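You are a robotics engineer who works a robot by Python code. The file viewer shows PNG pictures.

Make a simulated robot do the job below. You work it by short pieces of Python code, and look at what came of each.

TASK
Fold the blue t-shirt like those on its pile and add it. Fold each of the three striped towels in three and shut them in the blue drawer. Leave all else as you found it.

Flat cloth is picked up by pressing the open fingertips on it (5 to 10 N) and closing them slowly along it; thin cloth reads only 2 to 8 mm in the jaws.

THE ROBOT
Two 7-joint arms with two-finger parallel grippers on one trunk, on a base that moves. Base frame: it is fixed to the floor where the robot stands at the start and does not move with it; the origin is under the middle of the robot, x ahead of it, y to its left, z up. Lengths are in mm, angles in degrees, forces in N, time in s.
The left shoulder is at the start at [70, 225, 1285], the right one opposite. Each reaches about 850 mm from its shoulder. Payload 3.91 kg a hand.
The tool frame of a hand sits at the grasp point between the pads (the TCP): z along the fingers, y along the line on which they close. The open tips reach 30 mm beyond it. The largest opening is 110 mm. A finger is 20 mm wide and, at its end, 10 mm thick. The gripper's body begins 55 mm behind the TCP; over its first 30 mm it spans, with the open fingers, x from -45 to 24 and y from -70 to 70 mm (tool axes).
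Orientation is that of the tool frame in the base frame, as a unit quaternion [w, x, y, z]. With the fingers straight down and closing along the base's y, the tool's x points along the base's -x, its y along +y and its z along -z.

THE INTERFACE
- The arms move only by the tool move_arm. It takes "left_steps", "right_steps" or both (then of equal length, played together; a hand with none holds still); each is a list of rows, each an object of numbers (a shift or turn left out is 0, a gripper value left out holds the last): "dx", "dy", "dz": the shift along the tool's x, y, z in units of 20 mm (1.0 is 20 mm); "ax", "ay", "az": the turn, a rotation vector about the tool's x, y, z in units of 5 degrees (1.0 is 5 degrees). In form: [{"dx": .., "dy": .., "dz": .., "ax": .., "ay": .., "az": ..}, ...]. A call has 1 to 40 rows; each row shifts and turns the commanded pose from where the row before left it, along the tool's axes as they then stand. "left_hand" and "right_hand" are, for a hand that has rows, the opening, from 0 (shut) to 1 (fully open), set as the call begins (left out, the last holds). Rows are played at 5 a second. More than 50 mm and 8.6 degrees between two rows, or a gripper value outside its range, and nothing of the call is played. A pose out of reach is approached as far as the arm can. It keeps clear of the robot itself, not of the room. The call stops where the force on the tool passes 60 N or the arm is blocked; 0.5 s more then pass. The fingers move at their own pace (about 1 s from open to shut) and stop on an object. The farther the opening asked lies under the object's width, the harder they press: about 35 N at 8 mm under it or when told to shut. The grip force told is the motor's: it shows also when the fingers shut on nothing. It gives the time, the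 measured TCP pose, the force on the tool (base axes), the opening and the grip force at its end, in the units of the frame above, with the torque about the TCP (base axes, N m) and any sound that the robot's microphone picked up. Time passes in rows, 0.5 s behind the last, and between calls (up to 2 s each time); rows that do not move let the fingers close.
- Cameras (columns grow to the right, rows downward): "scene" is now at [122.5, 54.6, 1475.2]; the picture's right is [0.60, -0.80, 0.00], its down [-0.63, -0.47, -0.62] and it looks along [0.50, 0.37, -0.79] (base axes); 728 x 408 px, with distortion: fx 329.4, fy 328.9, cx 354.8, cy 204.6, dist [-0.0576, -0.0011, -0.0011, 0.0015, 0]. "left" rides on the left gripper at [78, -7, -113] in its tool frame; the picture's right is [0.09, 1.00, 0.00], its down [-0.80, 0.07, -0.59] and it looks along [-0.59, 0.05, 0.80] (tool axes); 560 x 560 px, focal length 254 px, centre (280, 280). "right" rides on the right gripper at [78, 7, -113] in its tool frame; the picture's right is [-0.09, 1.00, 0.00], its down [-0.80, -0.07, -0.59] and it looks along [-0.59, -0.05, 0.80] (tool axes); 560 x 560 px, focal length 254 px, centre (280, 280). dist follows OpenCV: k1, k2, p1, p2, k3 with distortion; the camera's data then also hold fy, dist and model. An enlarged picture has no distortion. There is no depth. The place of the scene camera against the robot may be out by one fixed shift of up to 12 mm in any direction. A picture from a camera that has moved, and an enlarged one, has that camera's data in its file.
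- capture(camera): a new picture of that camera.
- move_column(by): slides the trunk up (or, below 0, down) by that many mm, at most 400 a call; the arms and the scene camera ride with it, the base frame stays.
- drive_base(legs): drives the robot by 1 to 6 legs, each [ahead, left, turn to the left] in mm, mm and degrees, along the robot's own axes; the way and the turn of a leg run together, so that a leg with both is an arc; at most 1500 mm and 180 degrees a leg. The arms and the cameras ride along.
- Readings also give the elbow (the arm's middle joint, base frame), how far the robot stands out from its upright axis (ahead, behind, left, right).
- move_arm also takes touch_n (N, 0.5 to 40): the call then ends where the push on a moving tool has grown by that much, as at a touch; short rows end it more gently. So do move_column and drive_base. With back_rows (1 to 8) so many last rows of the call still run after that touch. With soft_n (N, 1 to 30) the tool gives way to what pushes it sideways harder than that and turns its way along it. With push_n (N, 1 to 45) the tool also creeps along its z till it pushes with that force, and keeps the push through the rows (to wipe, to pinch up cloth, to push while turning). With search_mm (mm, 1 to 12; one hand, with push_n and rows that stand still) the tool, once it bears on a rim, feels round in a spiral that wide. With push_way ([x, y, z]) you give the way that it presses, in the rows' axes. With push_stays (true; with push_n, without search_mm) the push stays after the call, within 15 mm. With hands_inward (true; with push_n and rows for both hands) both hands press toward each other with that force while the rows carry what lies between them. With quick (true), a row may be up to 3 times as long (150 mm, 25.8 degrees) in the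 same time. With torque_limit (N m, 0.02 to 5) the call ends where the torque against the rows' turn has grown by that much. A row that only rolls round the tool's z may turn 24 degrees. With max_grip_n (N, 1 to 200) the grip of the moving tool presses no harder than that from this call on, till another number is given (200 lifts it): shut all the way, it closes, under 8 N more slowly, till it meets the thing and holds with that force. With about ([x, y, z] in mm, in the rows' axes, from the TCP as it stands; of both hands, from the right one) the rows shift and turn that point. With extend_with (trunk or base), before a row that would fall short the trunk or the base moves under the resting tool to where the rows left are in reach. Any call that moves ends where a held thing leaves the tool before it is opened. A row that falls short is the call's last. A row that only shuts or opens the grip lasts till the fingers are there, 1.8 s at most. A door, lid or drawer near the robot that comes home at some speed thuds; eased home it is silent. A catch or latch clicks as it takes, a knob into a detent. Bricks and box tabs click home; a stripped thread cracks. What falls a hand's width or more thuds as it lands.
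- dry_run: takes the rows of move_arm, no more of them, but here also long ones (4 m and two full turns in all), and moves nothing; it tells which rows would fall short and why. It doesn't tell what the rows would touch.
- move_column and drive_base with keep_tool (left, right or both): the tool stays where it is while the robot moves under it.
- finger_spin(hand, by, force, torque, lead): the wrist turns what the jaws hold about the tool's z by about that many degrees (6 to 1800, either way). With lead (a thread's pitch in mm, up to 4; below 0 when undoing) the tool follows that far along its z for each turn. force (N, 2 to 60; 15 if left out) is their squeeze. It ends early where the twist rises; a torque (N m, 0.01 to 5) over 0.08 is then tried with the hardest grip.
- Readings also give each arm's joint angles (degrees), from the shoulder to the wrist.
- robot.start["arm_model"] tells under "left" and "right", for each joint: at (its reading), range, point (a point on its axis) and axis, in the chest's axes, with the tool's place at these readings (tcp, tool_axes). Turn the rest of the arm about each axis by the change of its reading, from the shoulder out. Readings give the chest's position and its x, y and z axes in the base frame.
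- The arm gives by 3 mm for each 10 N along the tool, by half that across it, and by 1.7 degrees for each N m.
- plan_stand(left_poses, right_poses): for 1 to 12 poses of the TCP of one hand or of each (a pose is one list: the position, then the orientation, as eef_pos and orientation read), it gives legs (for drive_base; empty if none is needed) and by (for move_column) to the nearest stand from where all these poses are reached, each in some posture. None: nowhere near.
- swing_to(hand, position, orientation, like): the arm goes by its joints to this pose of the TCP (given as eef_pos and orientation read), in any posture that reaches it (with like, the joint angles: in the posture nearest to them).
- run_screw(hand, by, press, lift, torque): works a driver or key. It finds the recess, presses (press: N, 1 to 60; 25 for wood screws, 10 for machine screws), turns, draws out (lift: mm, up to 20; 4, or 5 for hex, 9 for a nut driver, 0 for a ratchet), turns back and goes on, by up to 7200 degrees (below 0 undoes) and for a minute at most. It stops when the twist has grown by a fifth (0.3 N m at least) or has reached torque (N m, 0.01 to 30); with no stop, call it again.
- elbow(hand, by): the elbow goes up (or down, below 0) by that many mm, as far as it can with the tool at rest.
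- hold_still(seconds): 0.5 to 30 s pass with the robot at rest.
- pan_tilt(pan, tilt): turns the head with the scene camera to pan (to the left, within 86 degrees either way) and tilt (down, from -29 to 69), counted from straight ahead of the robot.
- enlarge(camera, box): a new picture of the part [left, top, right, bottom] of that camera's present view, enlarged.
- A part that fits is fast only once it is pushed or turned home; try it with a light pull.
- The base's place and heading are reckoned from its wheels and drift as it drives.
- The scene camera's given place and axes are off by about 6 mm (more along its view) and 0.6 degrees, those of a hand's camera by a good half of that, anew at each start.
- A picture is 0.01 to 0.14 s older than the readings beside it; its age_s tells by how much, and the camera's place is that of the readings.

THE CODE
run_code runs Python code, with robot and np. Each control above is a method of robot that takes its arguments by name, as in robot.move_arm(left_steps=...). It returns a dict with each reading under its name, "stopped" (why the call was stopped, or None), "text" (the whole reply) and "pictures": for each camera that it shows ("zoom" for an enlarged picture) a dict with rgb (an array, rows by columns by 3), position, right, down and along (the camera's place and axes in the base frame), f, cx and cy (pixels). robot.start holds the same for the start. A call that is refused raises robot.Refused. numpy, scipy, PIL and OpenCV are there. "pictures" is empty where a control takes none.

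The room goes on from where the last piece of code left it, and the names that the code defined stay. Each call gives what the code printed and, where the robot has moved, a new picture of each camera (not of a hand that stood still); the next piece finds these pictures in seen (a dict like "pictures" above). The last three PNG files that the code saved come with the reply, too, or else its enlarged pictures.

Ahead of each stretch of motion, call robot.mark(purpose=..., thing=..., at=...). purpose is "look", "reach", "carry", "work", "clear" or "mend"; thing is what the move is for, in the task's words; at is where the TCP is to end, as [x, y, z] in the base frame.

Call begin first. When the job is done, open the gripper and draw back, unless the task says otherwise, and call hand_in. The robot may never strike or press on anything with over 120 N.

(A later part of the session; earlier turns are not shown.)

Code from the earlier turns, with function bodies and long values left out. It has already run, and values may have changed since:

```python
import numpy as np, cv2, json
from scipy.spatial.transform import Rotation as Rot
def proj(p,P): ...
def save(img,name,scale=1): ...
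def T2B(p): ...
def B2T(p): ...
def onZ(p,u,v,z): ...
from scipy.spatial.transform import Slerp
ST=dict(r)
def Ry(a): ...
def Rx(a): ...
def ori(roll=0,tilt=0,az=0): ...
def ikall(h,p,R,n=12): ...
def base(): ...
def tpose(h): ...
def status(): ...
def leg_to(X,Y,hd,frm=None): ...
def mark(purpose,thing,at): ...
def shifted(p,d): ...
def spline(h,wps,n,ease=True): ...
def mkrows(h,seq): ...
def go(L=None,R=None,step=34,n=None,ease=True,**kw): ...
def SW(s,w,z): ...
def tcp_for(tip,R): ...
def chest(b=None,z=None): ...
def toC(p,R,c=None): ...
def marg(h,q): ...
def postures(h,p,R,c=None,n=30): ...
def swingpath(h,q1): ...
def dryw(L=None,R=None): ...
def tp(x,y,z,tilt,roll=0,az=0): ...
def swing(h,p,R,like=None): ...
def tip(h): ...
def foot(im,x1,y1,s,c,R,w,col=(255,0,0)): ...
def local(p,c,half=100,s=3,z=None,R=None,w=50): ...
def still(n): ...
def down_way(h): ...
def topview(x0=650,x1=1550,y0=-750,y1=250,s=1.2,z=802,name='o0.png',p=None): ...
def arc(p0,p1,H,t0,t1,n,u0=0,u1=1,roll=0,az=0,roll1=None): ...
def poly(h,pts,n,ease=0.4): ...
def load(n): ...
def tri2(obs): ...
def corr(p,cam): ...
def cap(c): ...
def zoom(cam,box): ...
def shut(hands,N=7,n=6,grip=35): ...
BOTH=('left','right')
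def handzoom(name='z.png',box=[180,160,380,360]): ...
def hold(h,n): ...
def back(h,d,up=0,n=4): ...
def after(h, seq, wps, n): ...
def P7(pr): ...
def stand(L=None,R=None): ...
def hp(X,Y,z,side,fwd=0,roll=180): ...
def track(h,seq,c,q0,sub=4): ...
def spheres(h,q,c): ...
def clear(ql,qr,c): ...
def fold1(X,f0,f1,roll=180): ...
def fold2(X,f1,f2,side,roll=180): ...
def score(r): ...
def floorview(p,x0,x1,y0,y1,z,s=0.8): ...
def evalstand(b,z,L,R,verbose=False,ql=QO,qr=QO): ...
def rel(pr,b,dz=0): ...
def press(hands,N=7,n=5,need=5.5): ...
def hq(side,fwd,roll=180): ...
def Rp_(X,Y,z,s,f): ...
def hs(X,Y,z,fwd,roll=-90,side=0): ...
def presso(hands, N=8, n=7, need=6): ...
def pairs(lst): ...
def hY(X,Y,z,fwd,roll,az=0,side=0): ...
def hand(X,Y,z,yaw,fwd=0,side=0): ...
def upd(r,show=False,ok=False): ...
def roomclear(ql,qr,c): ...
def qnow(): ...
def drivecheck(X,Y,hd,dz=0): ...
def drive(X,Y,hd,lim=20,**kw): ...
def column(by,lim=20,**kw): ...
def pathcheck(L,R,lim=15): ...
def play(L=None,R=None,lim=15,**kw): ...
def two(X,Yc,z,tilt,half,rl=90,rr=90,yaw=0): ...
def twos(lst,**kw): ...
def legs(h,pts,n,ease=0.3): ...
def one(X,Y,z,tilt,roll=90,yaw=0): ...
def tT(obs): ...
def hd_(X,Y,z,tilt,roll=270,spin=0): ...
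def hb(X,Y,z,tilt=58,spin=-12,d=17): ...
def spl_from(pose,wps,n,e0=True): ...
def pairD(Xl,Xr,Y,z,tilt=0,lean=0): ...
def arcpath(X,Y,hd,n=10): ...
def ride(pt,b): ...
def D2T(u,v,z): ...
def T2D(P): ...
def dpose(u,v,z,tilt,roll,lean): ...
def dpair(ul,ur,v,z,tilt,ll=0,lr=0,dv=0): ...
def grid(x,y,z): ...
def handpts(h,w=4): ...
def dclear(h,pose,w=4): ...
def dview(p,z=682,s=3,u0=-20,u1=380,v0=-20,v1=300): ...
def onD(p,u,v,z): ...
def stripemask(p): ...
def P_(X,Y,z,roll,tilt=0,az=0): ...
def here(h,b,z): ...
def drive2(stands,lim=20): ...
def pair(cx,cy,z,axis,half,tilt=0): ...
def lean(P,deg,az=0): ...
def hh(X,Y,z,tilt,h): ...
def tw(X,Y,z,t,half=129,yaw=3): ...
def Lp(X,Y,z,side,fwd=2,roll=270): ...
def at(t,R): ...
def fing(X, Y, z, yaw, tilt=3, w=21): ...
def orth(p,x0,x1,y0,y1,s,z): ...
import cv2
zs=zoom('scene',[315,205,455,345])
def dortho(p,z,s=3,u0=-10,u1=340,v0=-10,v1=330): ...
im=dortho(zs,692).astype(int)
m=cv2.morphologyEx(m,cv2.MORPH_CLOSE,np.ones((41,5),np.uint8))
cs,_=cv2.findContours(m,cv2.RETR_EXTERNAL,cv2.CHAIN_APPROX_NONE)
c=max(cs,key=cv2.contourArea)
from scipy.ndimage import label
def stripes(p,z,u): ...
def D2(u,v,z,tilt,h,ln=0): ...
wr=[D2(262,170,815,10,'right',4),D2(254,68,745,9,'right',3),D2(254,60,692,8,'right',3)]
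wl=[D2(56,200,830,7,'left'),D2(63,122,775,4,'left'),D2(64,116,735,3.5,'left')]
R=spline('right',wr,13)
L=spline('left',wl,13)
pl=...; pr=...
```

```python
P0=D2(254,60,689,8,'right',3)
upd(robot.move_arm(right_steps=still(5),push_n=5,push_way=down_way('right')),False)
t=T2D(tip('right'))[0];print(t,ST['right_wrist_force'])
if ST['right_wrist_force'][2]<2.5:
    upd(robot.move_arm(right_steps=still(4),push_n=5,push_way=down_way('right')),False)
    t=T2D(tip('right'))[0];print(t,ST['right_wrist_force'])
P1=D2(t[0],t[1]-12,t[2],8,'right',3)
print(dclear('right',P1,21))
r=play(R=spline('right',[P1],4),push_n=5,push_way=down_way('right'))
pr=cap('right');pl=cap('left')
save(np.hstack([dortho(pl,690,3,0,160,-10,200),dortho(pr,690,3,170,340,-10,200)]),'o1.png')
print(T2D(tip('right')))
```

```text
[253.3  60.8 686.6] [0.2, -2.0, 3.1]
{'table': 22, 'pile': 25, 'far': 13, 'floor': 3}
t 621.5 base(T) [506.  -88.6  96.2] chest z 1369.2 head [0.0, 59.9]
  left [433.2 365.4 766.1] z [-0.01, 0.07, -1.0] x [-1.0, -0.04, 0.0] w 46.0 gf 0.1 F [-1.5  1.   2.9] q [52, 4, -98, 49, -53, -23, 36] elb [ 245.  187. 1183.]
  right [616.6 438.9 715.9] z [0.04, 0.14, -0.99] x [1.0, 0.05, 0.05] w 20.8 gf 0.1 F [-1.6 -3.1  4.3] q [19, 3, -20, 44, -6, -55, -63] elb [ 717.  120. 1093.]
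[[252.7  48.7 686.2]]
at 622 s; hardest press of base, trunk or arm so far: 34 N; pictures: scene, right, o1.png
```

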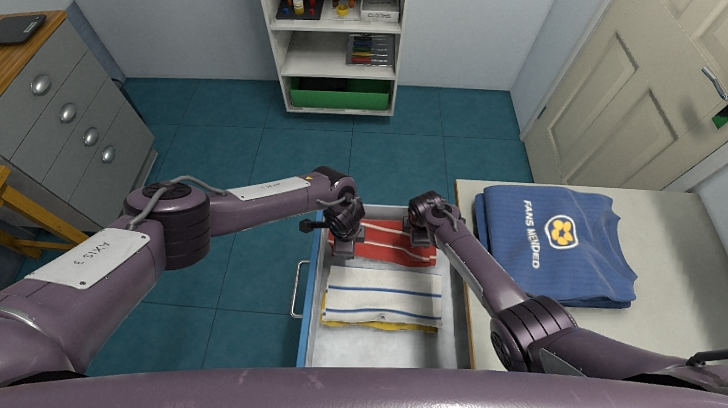

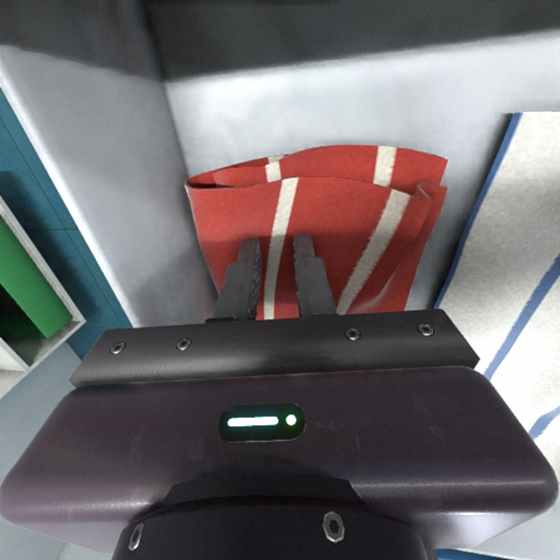

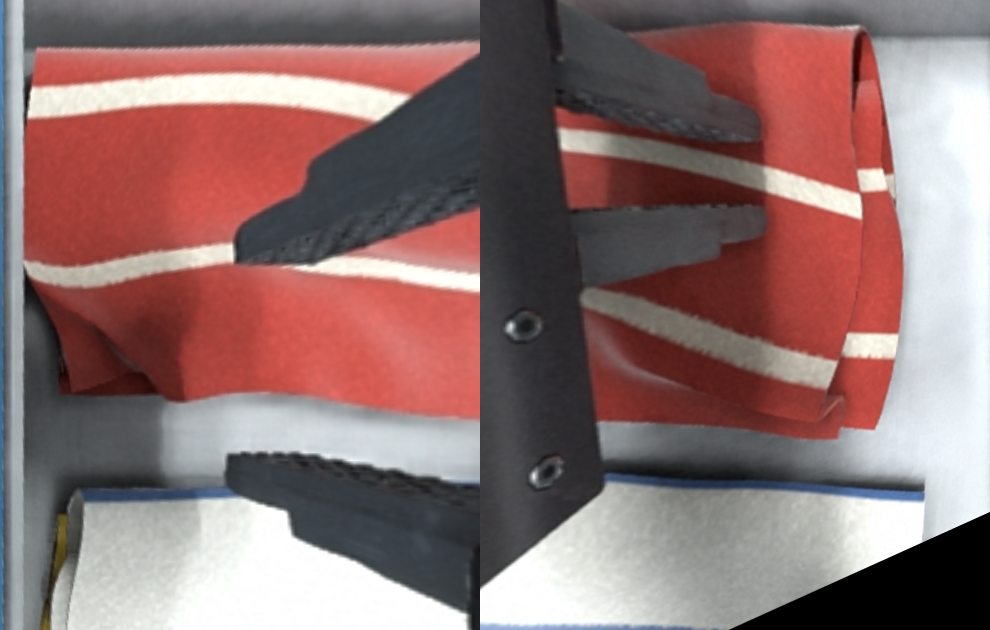

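```python
wr=[D2(253,56,712,7,'right',3),D2(255,100,722,4,'right',2),D2(256,114,706,3.5,'right',1.5),D2(256,114.5,687,3.5,'right',1.5)]
wl=[D2(66,105,712,3.5,'left'),D2(66,104,687,3.5,'left')]
R=spline('right',wr,11);L=hold('left',3)+spline('left',wl,8)
print([min([v for k,v in dclear('right',x,46).items() if k!='floor']+[99]) for x in R])
if dryw(L,R):
    mark('mend','red striped towel',wr[-1][0])
    play(L[:2],R[:2],show=False)
    r=play(L[2:],R[2:],rg=0.42)
    pl=cap('left');pr=cap('right')
    save(np.hstack([dortho(pl,684,4,0,130,30,190),dortho(pr,684,4,200,330,30,190)]),'o1.png')
    print(r['stopped'],T2D(tip('left')),T2D(tip('right')))
```

```text
[15, 17, 20, 24, 23, 22, 20, 19, 19, 19, 19]
DRY: every row is in reach
t 624.7 base(T) [505.9 -88.6  96.2] chest z 1369.2 head [0.0, 59.9]
  left [435.3 378.3 715. ] z [-0.0, 0.05, -1.0] x [-1.0, -0.05, -0.0] w 46.0 gf 0.0 F [-1.3  0.2  1.7] q [46, -12, -100, 14, -46, -12, 22] elb [ 335.  168. 1168.]
  right [623.1 376.3 717. ] z [0.02, 0.06, -1.0] x [1.0, 0.05, 0.02] w 45.9 gf 0.0 F [-1.  -2.2  0.5] q [8, 5, -17, 59, -10, -62, -61] elb [ 736.   66. 1076.]
None [[ 67.2 103.  685. ]] [[255.4 114.1 687.1]]
at 625 s; hardest press of base, trunk or arm so far: 34 N; pictures: scene, right, left, o1.png
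```

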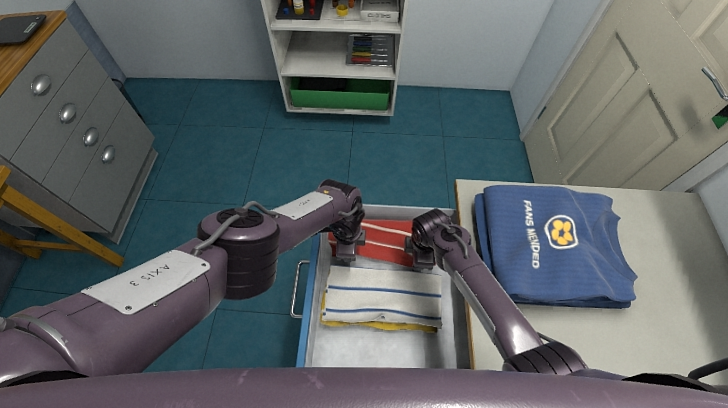

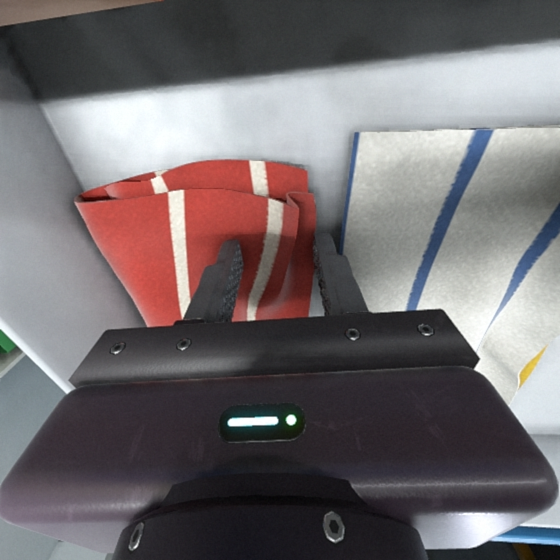

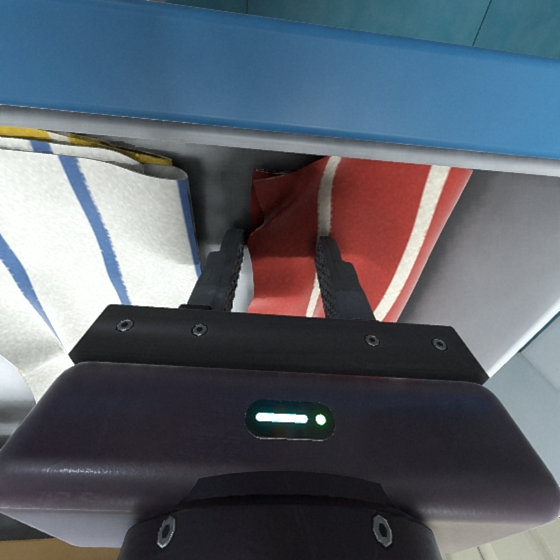

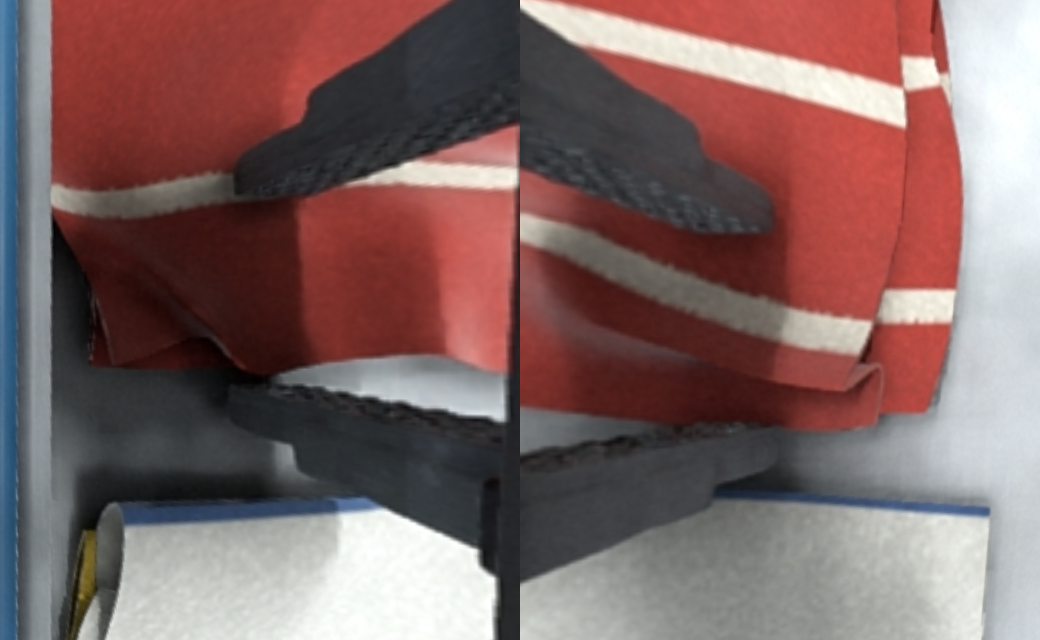

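```python
ok=dryw(spline('left',[D2(67,105,676,3.5,'left')],3),spline('right',[D2(256,117,676,3.5,'right',1.5)],3))
if ok:
    play([D2(67,105,684,3.5,'left')]*2,[D2(256,117,686,3.5,'right',1.5),D2(256,117,684,3.5,'right',1.5)],show=False)
    press(BOTH,8,5,6)
    print(T2D(tip('left')),T2D(tip('right')))
    handzoom('z.png',[160,140,400,380])
```

```text
DRY: every row is in reach
press [8.6, 8.0] [array([434.3, 377.2, 682.2]), array([623.9, 375.5, 682.6])]
[[ 66.2 105.7 682.2]] [[255.5 116.6 682.6]]
at 627 s; hardest press of base, trunk or arm so far: 34 N; pictures: scene, right, left, z.png
```

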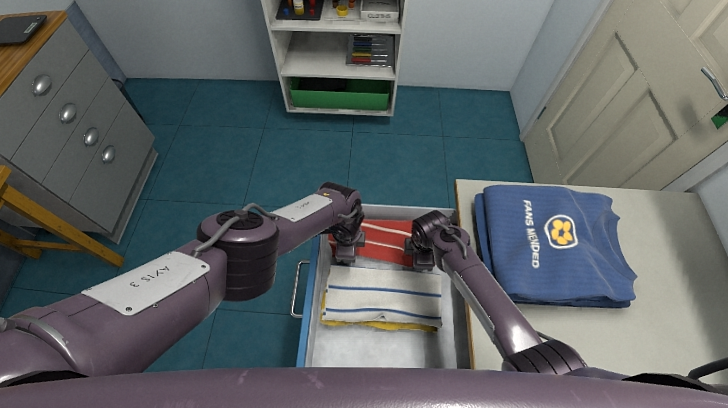

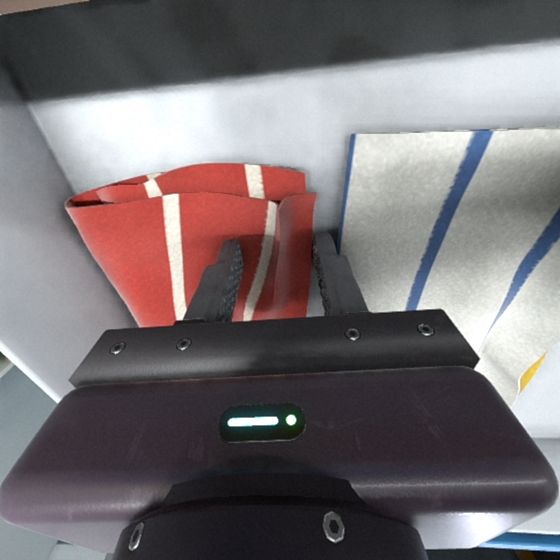

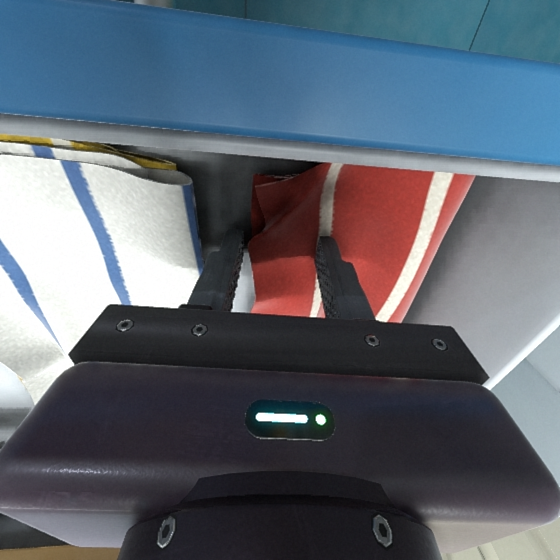

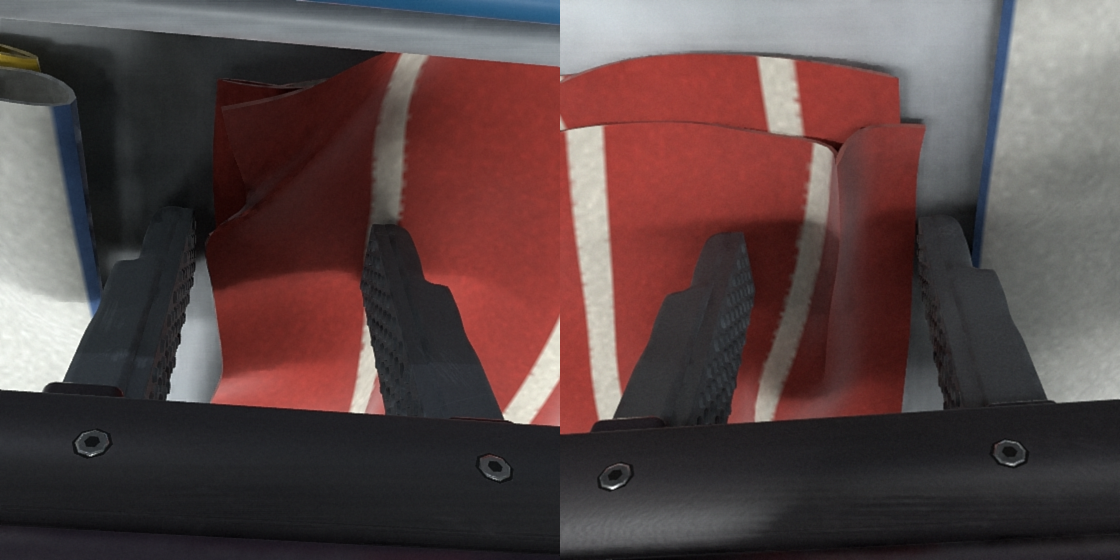

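```python
shut(BOTH,7,7,45)
print(T2D(tip('left')),T2D(tip('right')))
handzoom('z.png',[160,140,400,380])
```

```text
t 629.9 base(T) [506.  -88.6  96.2] chest z 1369.1 head [0.0, 59.9]
  left [436.  376.2 714.9] z [-0.0, 0.07, -1.0] x [-1.0, -0.05, 0.0] w 3.4 gf 35.1 F [-1.2  3.3  6.2] q [47, -10, -100, 19, -45, -14, 24] elb [ 323.  170. 1167.]
  right [622.6 374.8 713.4] z [0.02, 0.07, -1.0] x [1.0, 0.05, 0.02] w 5.8 gf 24.1 F [-0.7 -1.3  6. ] q [8, 5, -18, 59, -10, -61, -60] elb [ 736.   65. 1075.]
left tip [435.9 378.2 685. ]
right tip [623.2 376.9 683.5]
[[ 67.8 104.7 685. ]] [[254.8 115.2 683.5]]
at 630 s; hardest press of base, trunk or arm so far: 34 N; pictures: scene, right, left, z.png
```

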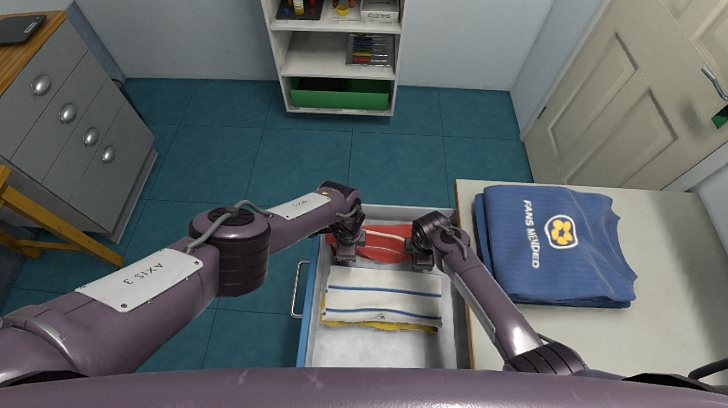

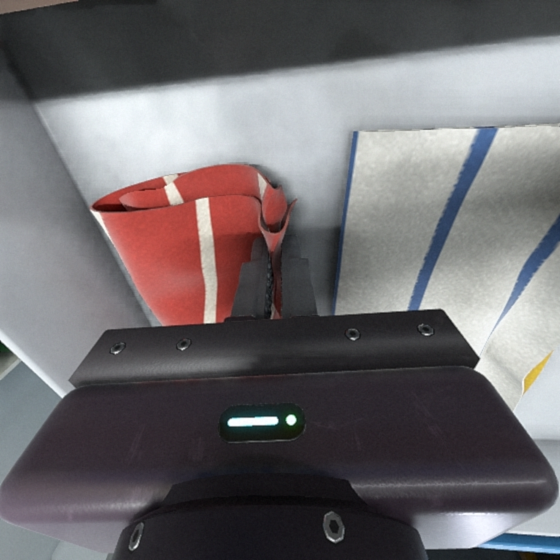

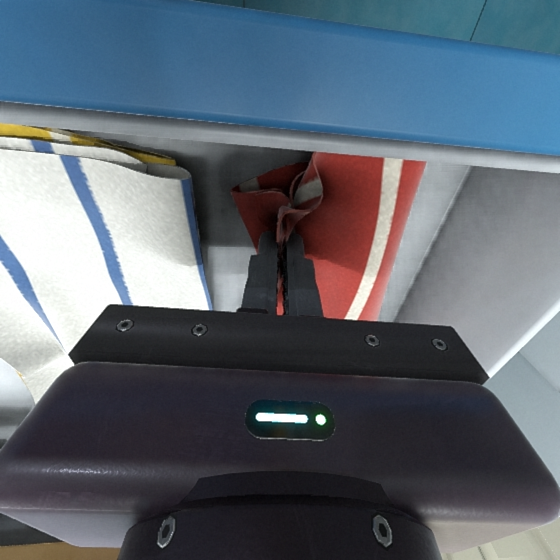

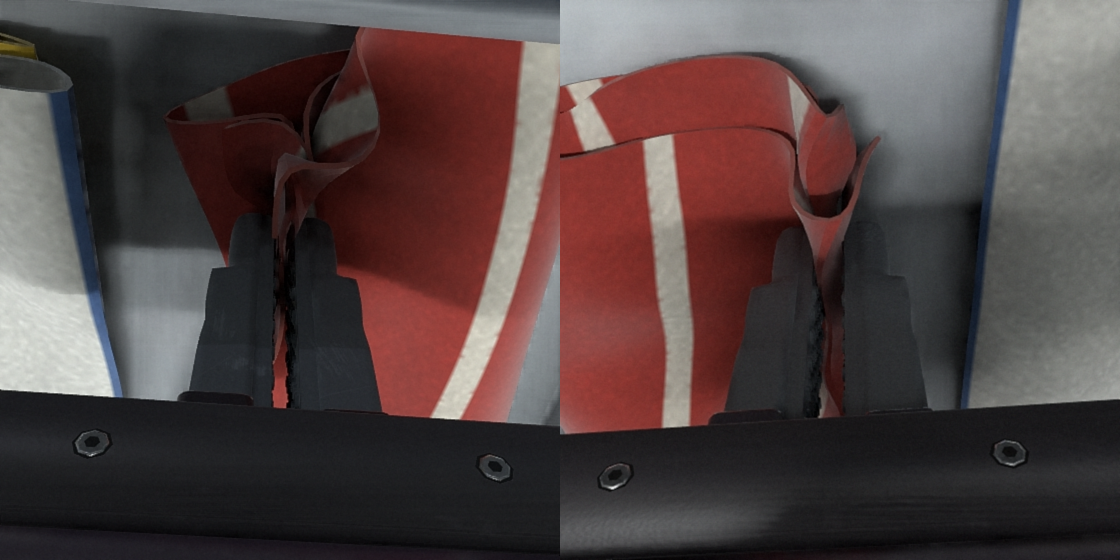

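```python
a=zoom('left',[220,145,340,265]);b=zoom('right',[215,155,325,265]);
ia=np.clip((a['rgb']/255.)**0.55*255,0,255).astype(np.uint8);ib=np.clip((b['rgb']/255.)**0.7*255,0,255).astype(np.uint8)
save(np.hstack([ia,ib]),'z.png',1.5)
c=zoom('scene',[320,205,445,285]);save(c['rgb'],'z2.png',1.5)
```

```text
at 630 s; hardest press of base, trunk or arm so far: 34 N; pictures: z.png, z2.png
```

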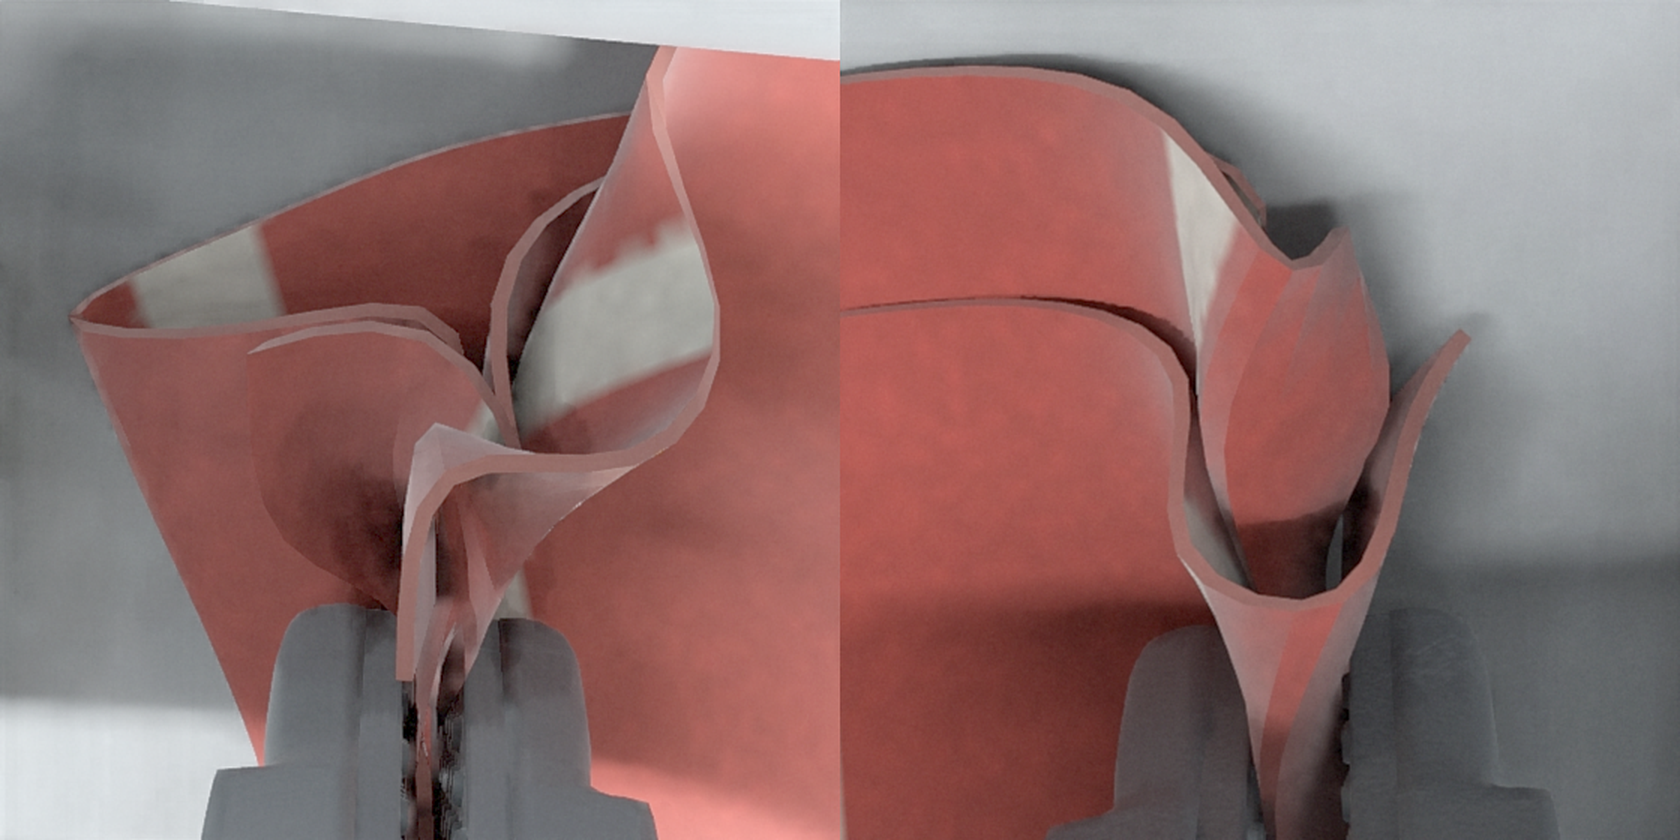

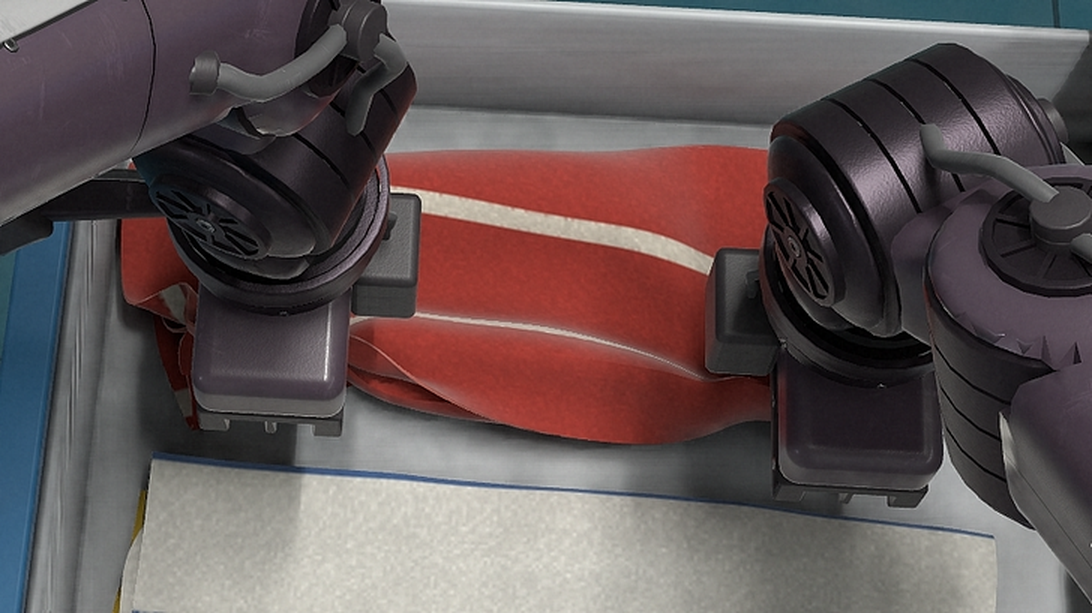

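```python
wl=[D2(67,104,725,10,'left'),D2(66,106,790,12,'left'),D2(65,112,850,10,'left')]
wr=[D2(255,112,725,10,'right',2),D2(256,110,790,12,'right',2),D2(257,112,850,10,'right',1)]
L=spline('left',wl,10);R=spline('right',wr,10)
print([min([v for k,v in dclear('right',x,6).items() if k!='floor']+[99]) for x in R])
if dryw(L,R):
    mark('mend','red striped towel',wr[-1][0])
    r=play(L,R)
    pl=cap('left');pr=cap('right')
    handzoom('z.png',[170,90,390,310])
    c=zoom('scene',[320,195,445,285]);save(c['rgb'],'z2.png',1.5)
```

```text
[20, 20, 21, 24, 39, 99, 99, 99, 99, 99]
DRY: every row is in reach
t 632.3 base(T) [505.9 -88.6  96.2] chest z 1368.1 head [0.0, 59.9]
  left [431.2 364.  879.4] z [-0.01, 0.17, -0.99] x [-1.0, -0.04, 0.0] w 3.3 gf 34.9 F [1.9 0.2 0.6] q [60, 17, -93, 79, -66, -34, 52] elb [ 179.  197. 1222.]
  right [624.5 374.8 876.6] z [0.01, 0.17, -0.99] x [1.0, 0.05, 0.02] w 5.8 gf 24.1 F [-1.6 -0.5  0.1] q [-4, 6, -11, 98, -14, -84, -60] elb [ 751.    5. 1069.]
at 633 s; hardest press of base, trunk or arm so far: 34 N; pictures: scene, right, left, z.png, z2.png
```

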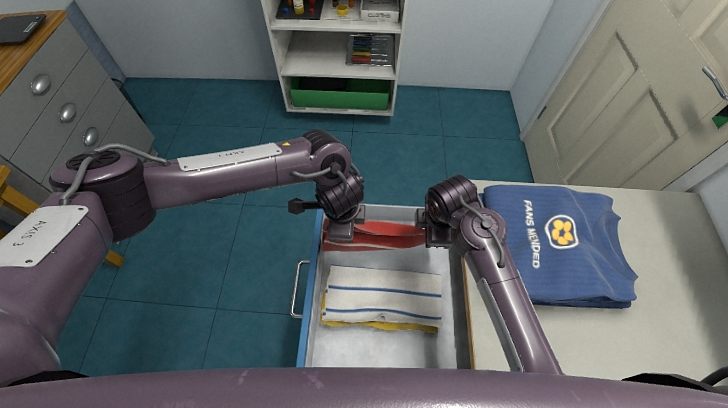

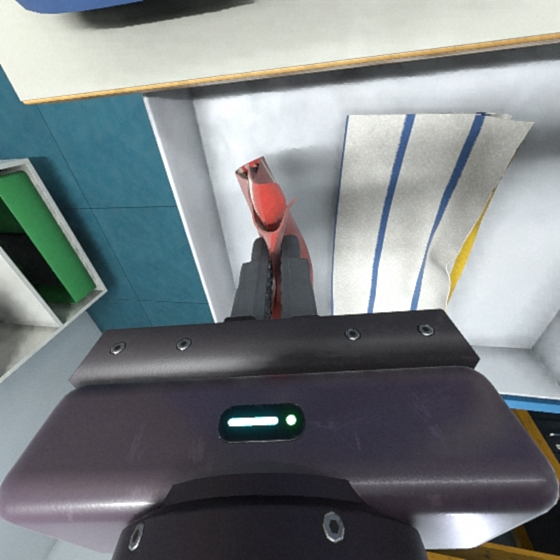

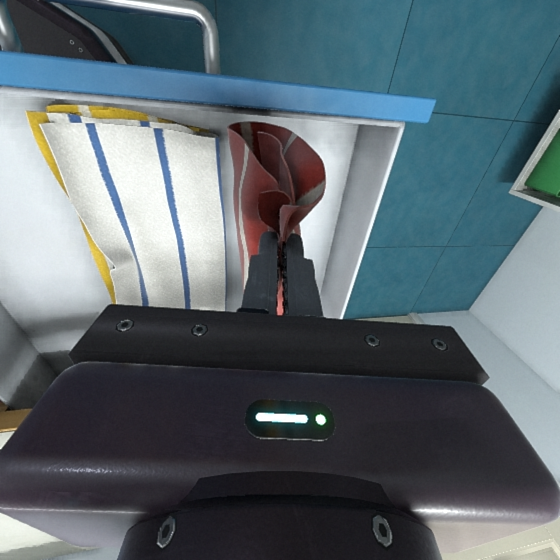

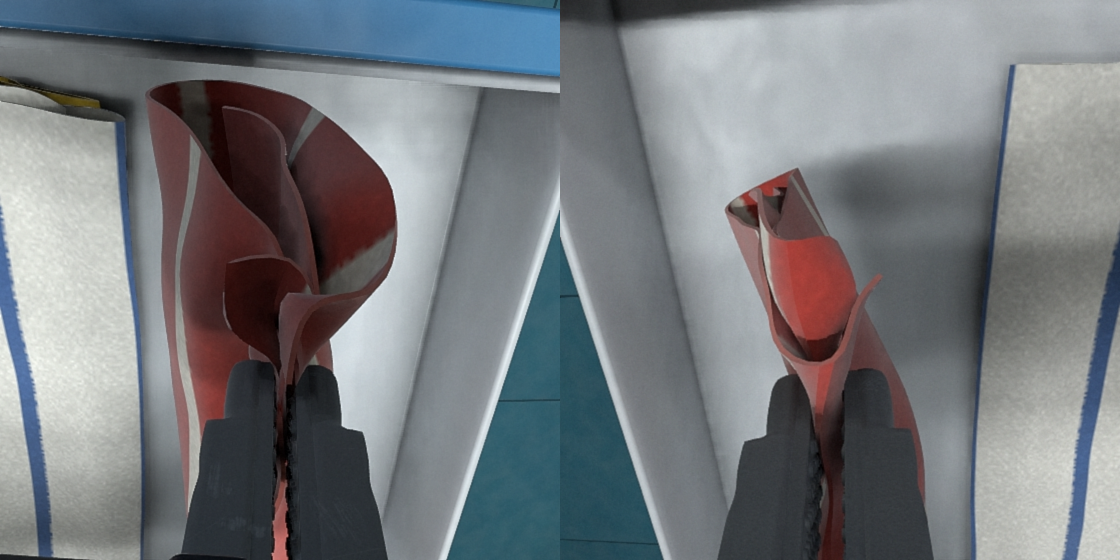

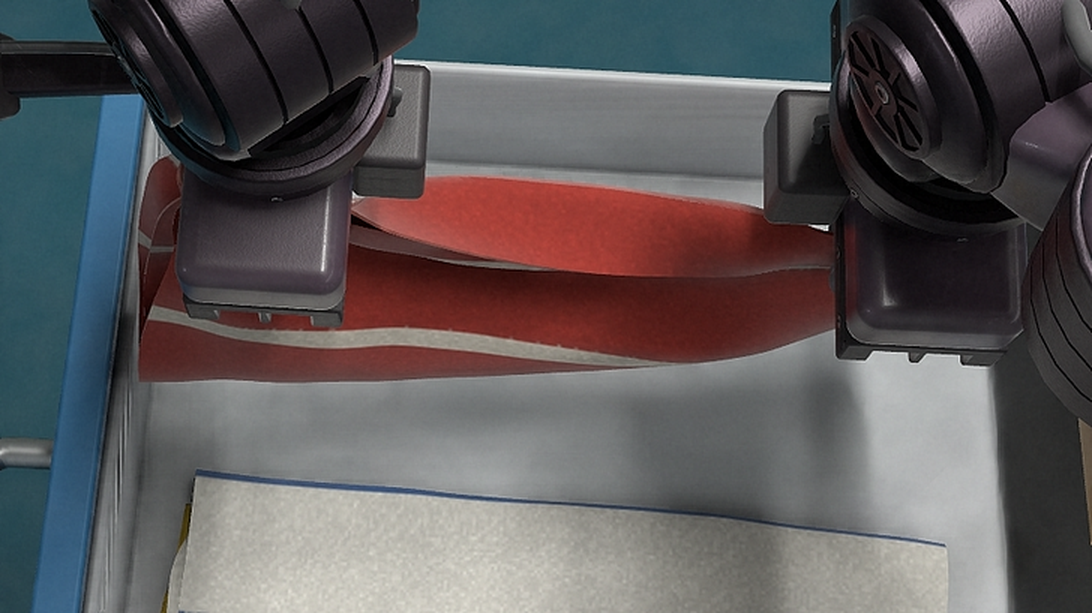

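```python
print(T2D(tip('left')),T2D(tip('right')))
for zz in (765,750,735,720):
    print(zz,'L',[T2D(onZ(pl,u,v,zz))[0].round().tolist() for u,v in((228,127),(249,122),(292,131))],'R',[T2D(onZ(pr,u,v,zz))[0].round().tolist() for u,v in((236,172),(263.5,156))])
    print('   scene',[T2D(onZ(c,u/1.5,v/1.5,zz))[0].round().tolist() for u,v in((140,380),(400,378),(680,362),(830,330))])
X,e=tT([(pl,228,127),(c,140/1.5,380/1.5)]);print('left low corner',T2D(X),e)
X,e=tT([(pl,246.6,143.8),(c,152/1.5,313/1.5)]);print('left stripe',T2D(X),e)
```

```text
[[ 62.4 113.6 849.8]] [[256.7 112.4 847. ]]
765 L [[8.0, 143.0, 765.0], [4.0, 127.0, 765.0], [7.0, 94.0, 765.0]] R [[288.0, 62.0, 765.0], [299.0, 88.0, 765.0]]
   scene [[6.0, 146.0, 765.0], [104.0, 139.0, 765.0], [209.0, 126.0, 765.0], [266.0, 110.0, 765.0]]
750 L [[10.0, 143.0, 750.0], [5.0, 126.0, 750.0], [9.0, 90.0, 750.0]] R [[284.0, 57.0, 750.0], [296.0, 84.0, 750.0]]
   scene [[4.0, 140.0, 750.0], [104.0, 133.0, 750.0], [211.0, 120.0, 750.0], [269.0, 103.0, 750.0]]
735 L [[11.0, 143.0, 735.0], [6.0, 125.0, 735.0], [11.0, 87.0, 735.0]] R [[281.0, 51.0, 735.0], [294.0, 81.0, 735.0]]
   scene [[3.0, 134.0, 735.0], [104.0, 127.0, 735.0], [212.0, 114.0, 735.0], [272.0, 96.0, 735.0]]
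720 L [[13.0, 142.0, 720.0], [8.0, 124.0, 720.0], [12.0, 83.0, 720.0]] R [[278.0, 46.0, 720.0], [292.0, 77.0, 720.0]]
   scene [[1.0, 128.0, 720.0], [103.0, 121.0, 720.0], [214.0, 107.0, 720.0], [275.0, 90.0, 720.0]]
left low corner [[  7.2 143.4 760.9]] [1.5, 1.5]
left stripe [[ 12.7 131.6 797. ]] [0.9, 0.9]
at 633 s; hardest press of base, trunk or arm so far: 34 N; pictures: none, as the robot has not moved
```

```python
WL=[(69,132,828,16,0),(73,152,803,23,0),(72,189,778,28,0),(71,230,749,31,0),(70,264,727,32,0)]
WR=[(260,163,832,16,2),(263,192,807,23,3),(264,211,780,28,4),(264,236,749,31,5),(264,258,727,32,5)]
wl=[D2(u,v,z,t,'left',l) for u,v,z,t,l in WL];wr=[D2(u,v,z,t,'right',l) for u,v,z,t,l in WR]
def piece(h,w,ns):
    from scipy.interpolate import PchipInterpolator as PC
    p,R=tpose(h);t=np.r_[0,np.cumsum(ns)]
    f=PC(t,np.array([p]+[x[0] for x in w]));sl=Slerp(t,Rot.from_matrix(np.array([R]+[x[1] for x in w])))
    return [(f(k),sl(k).as_matrix()) for k in range(1,t[-1]+1)]
ns=[4,3,3,3,4]
L=piece('left',wl,ns);R=piece('right',wr,ns)
print([min(list(dclear('left',x).values())+[99]) for x in L],[min(list(dclear('right',x,6).values())+[99]) for x in R])
if dryw(L,R):
    mark('mend','red striped towel',wr[-1][0])
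    r=play(L,R)
    pl=cap('left');pr=cap('right')
    c=zoom('scene',[305,235,465,355]);save(c['rgb'],'z2.png',1.5)
    handzoom('z.png',[120,100,440,380])
    save(dortho(c,712,3,-10,340,100,340),'o1.png')
    print(r['stopped'],T2D(tip('left')),T2D(tip('right')))
```

```text
[99, 99, 99, 99, 99, 99, 99, 99, 99, 99, 99, 99, 99, 99, 99, 99, 99] [99, 99, 99, 99, 99, 99, 99, 99, 99, 99, 37, 33, 36, 99, 99, 99, 38]
DRY: every row is in reach
t 636.5 base(T) [505.9 -88.6  96.2] chest z 1369.3 head [0.0, 59.9]
  left [447.6 202.7 752.2] z [-0.03, 0.53, -0.85] x [-1.0, -0.05, 0.0] w 3.3 gf 35.0 F [-0.4  2.6  1.8] q [50, 11, -133, 86, -9, -64, 48] elb [ 205.  165. 1168.]
  right [638.8 219.  752.2] z [0.05, 0.53, -0.85] x [0.99, 0.05, 0.09] w 5.7 gf 23.3 F [-1.8 -1.5 -0.2] q [-14, 32, -59, 92, 39, -42, -54] elb [ 872.  -33. 1111.]
None [[ 71.  264.8 726.7]] [[265.  257.9 726.8]]
at 637 s; hardest press of base, trunk or arm so far: 34 N; pictures: scene, right, left, z2.png, z.png, o1.png
```

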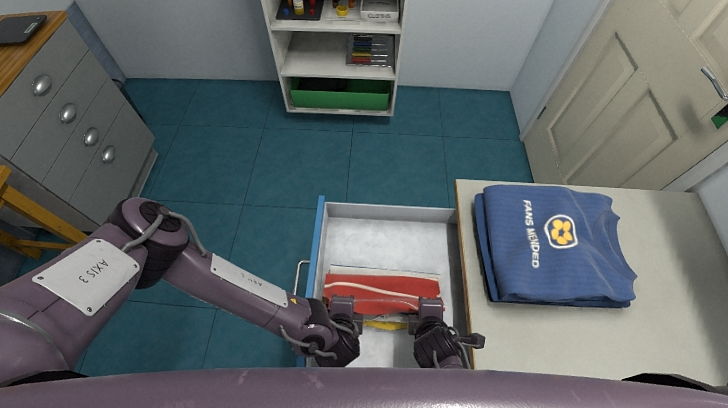

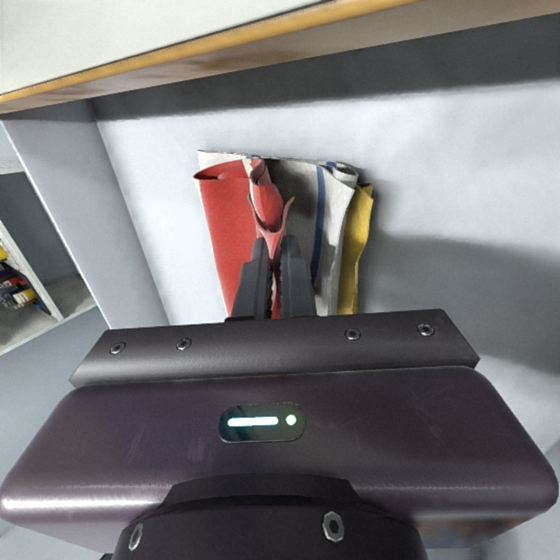

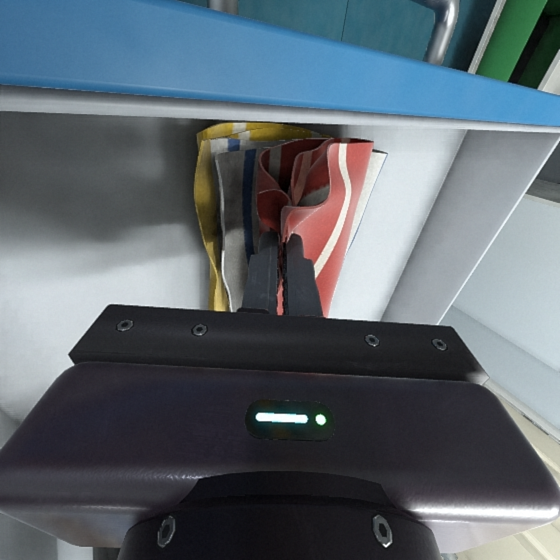

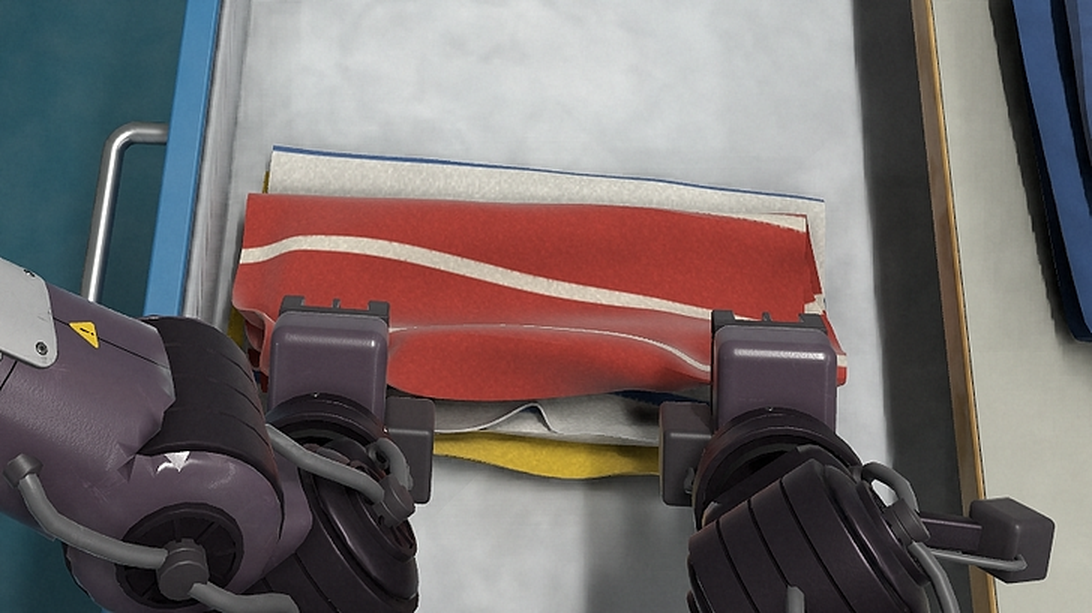

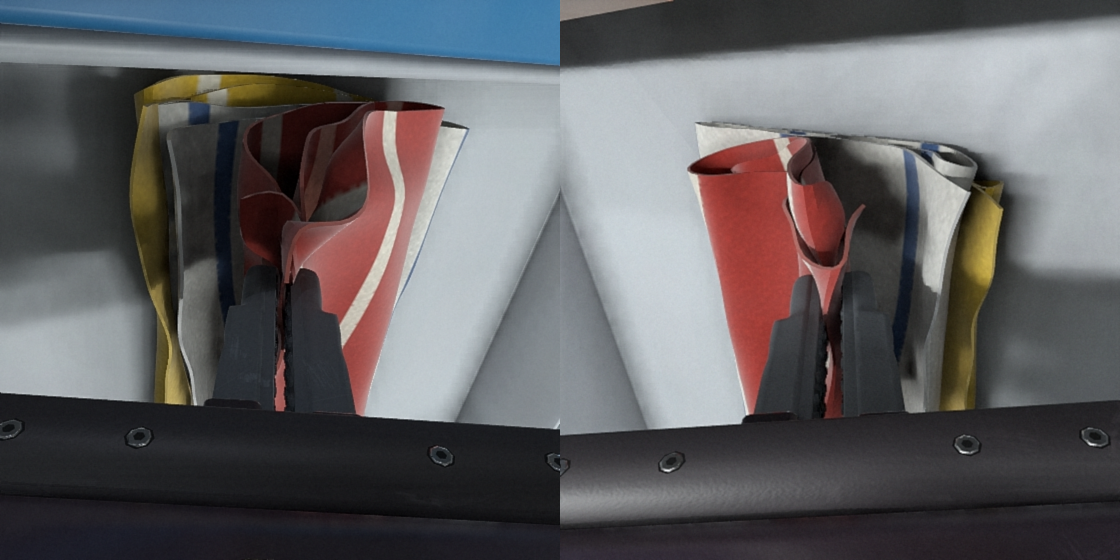

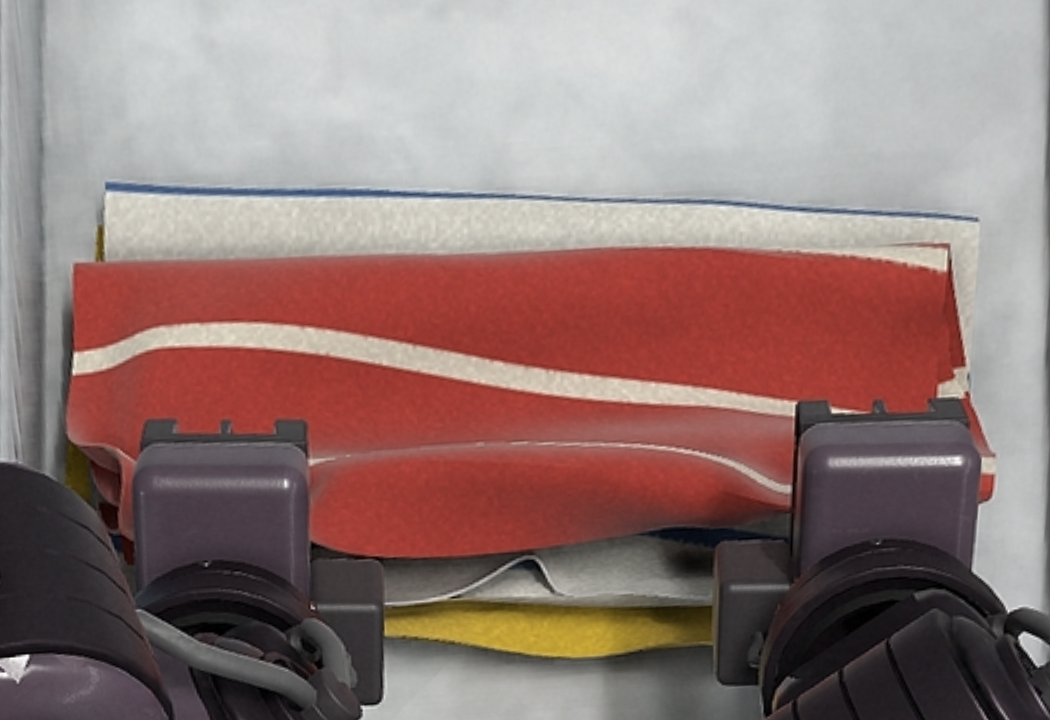

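```python
mark('mend','red striped towel',D2(265,262,727,32,'right',5)[0])
wl=[D2(71,269,728,33,'left')];wr=[D2(265,264,730,33,'right',5)]
r=play(hold('left',1)+spline('left',wl,3),hold('right',1)+spline('right',wr,3),lg=0.19,rg=0.26)
pl=cap('left');pr=cap('right')
c=zoom('scene',[305,235,465,355]);save(c['rgb'],'z2.png',1.5)
handzoom('z.png',[170,110,400,330])
```

```text
t 638.2 base(T) [505.9 -88.6  96.2] chest z 1369.3 head [0.0, 59.9]
  left [447.3 198.2 753.3] z [-0.02, 0.54, -0.84] x [-1.0, -0.05, -0.0] w 21.3 gf 0.1 F [-0.9  1.   3.1] q [50, 11, -135, 87, -8, -65, 48] elb [ 208.  166. 1168.]
  right [638.5 211.5 755.4] z [0.04, 0.55, -0.84] x [1.0, 0.05, 0.09] w 28.6 gf 0.1 F [-0.6 -0.8 -1.2] q [-15, 33, -60, 93, 41, -40, -55] elb [ 875.  -37. 1114.]
at 638 s; hardest press of base, trunk or arm so far: 34 N; pictures: scene, right, left, z2.png, z.png
```

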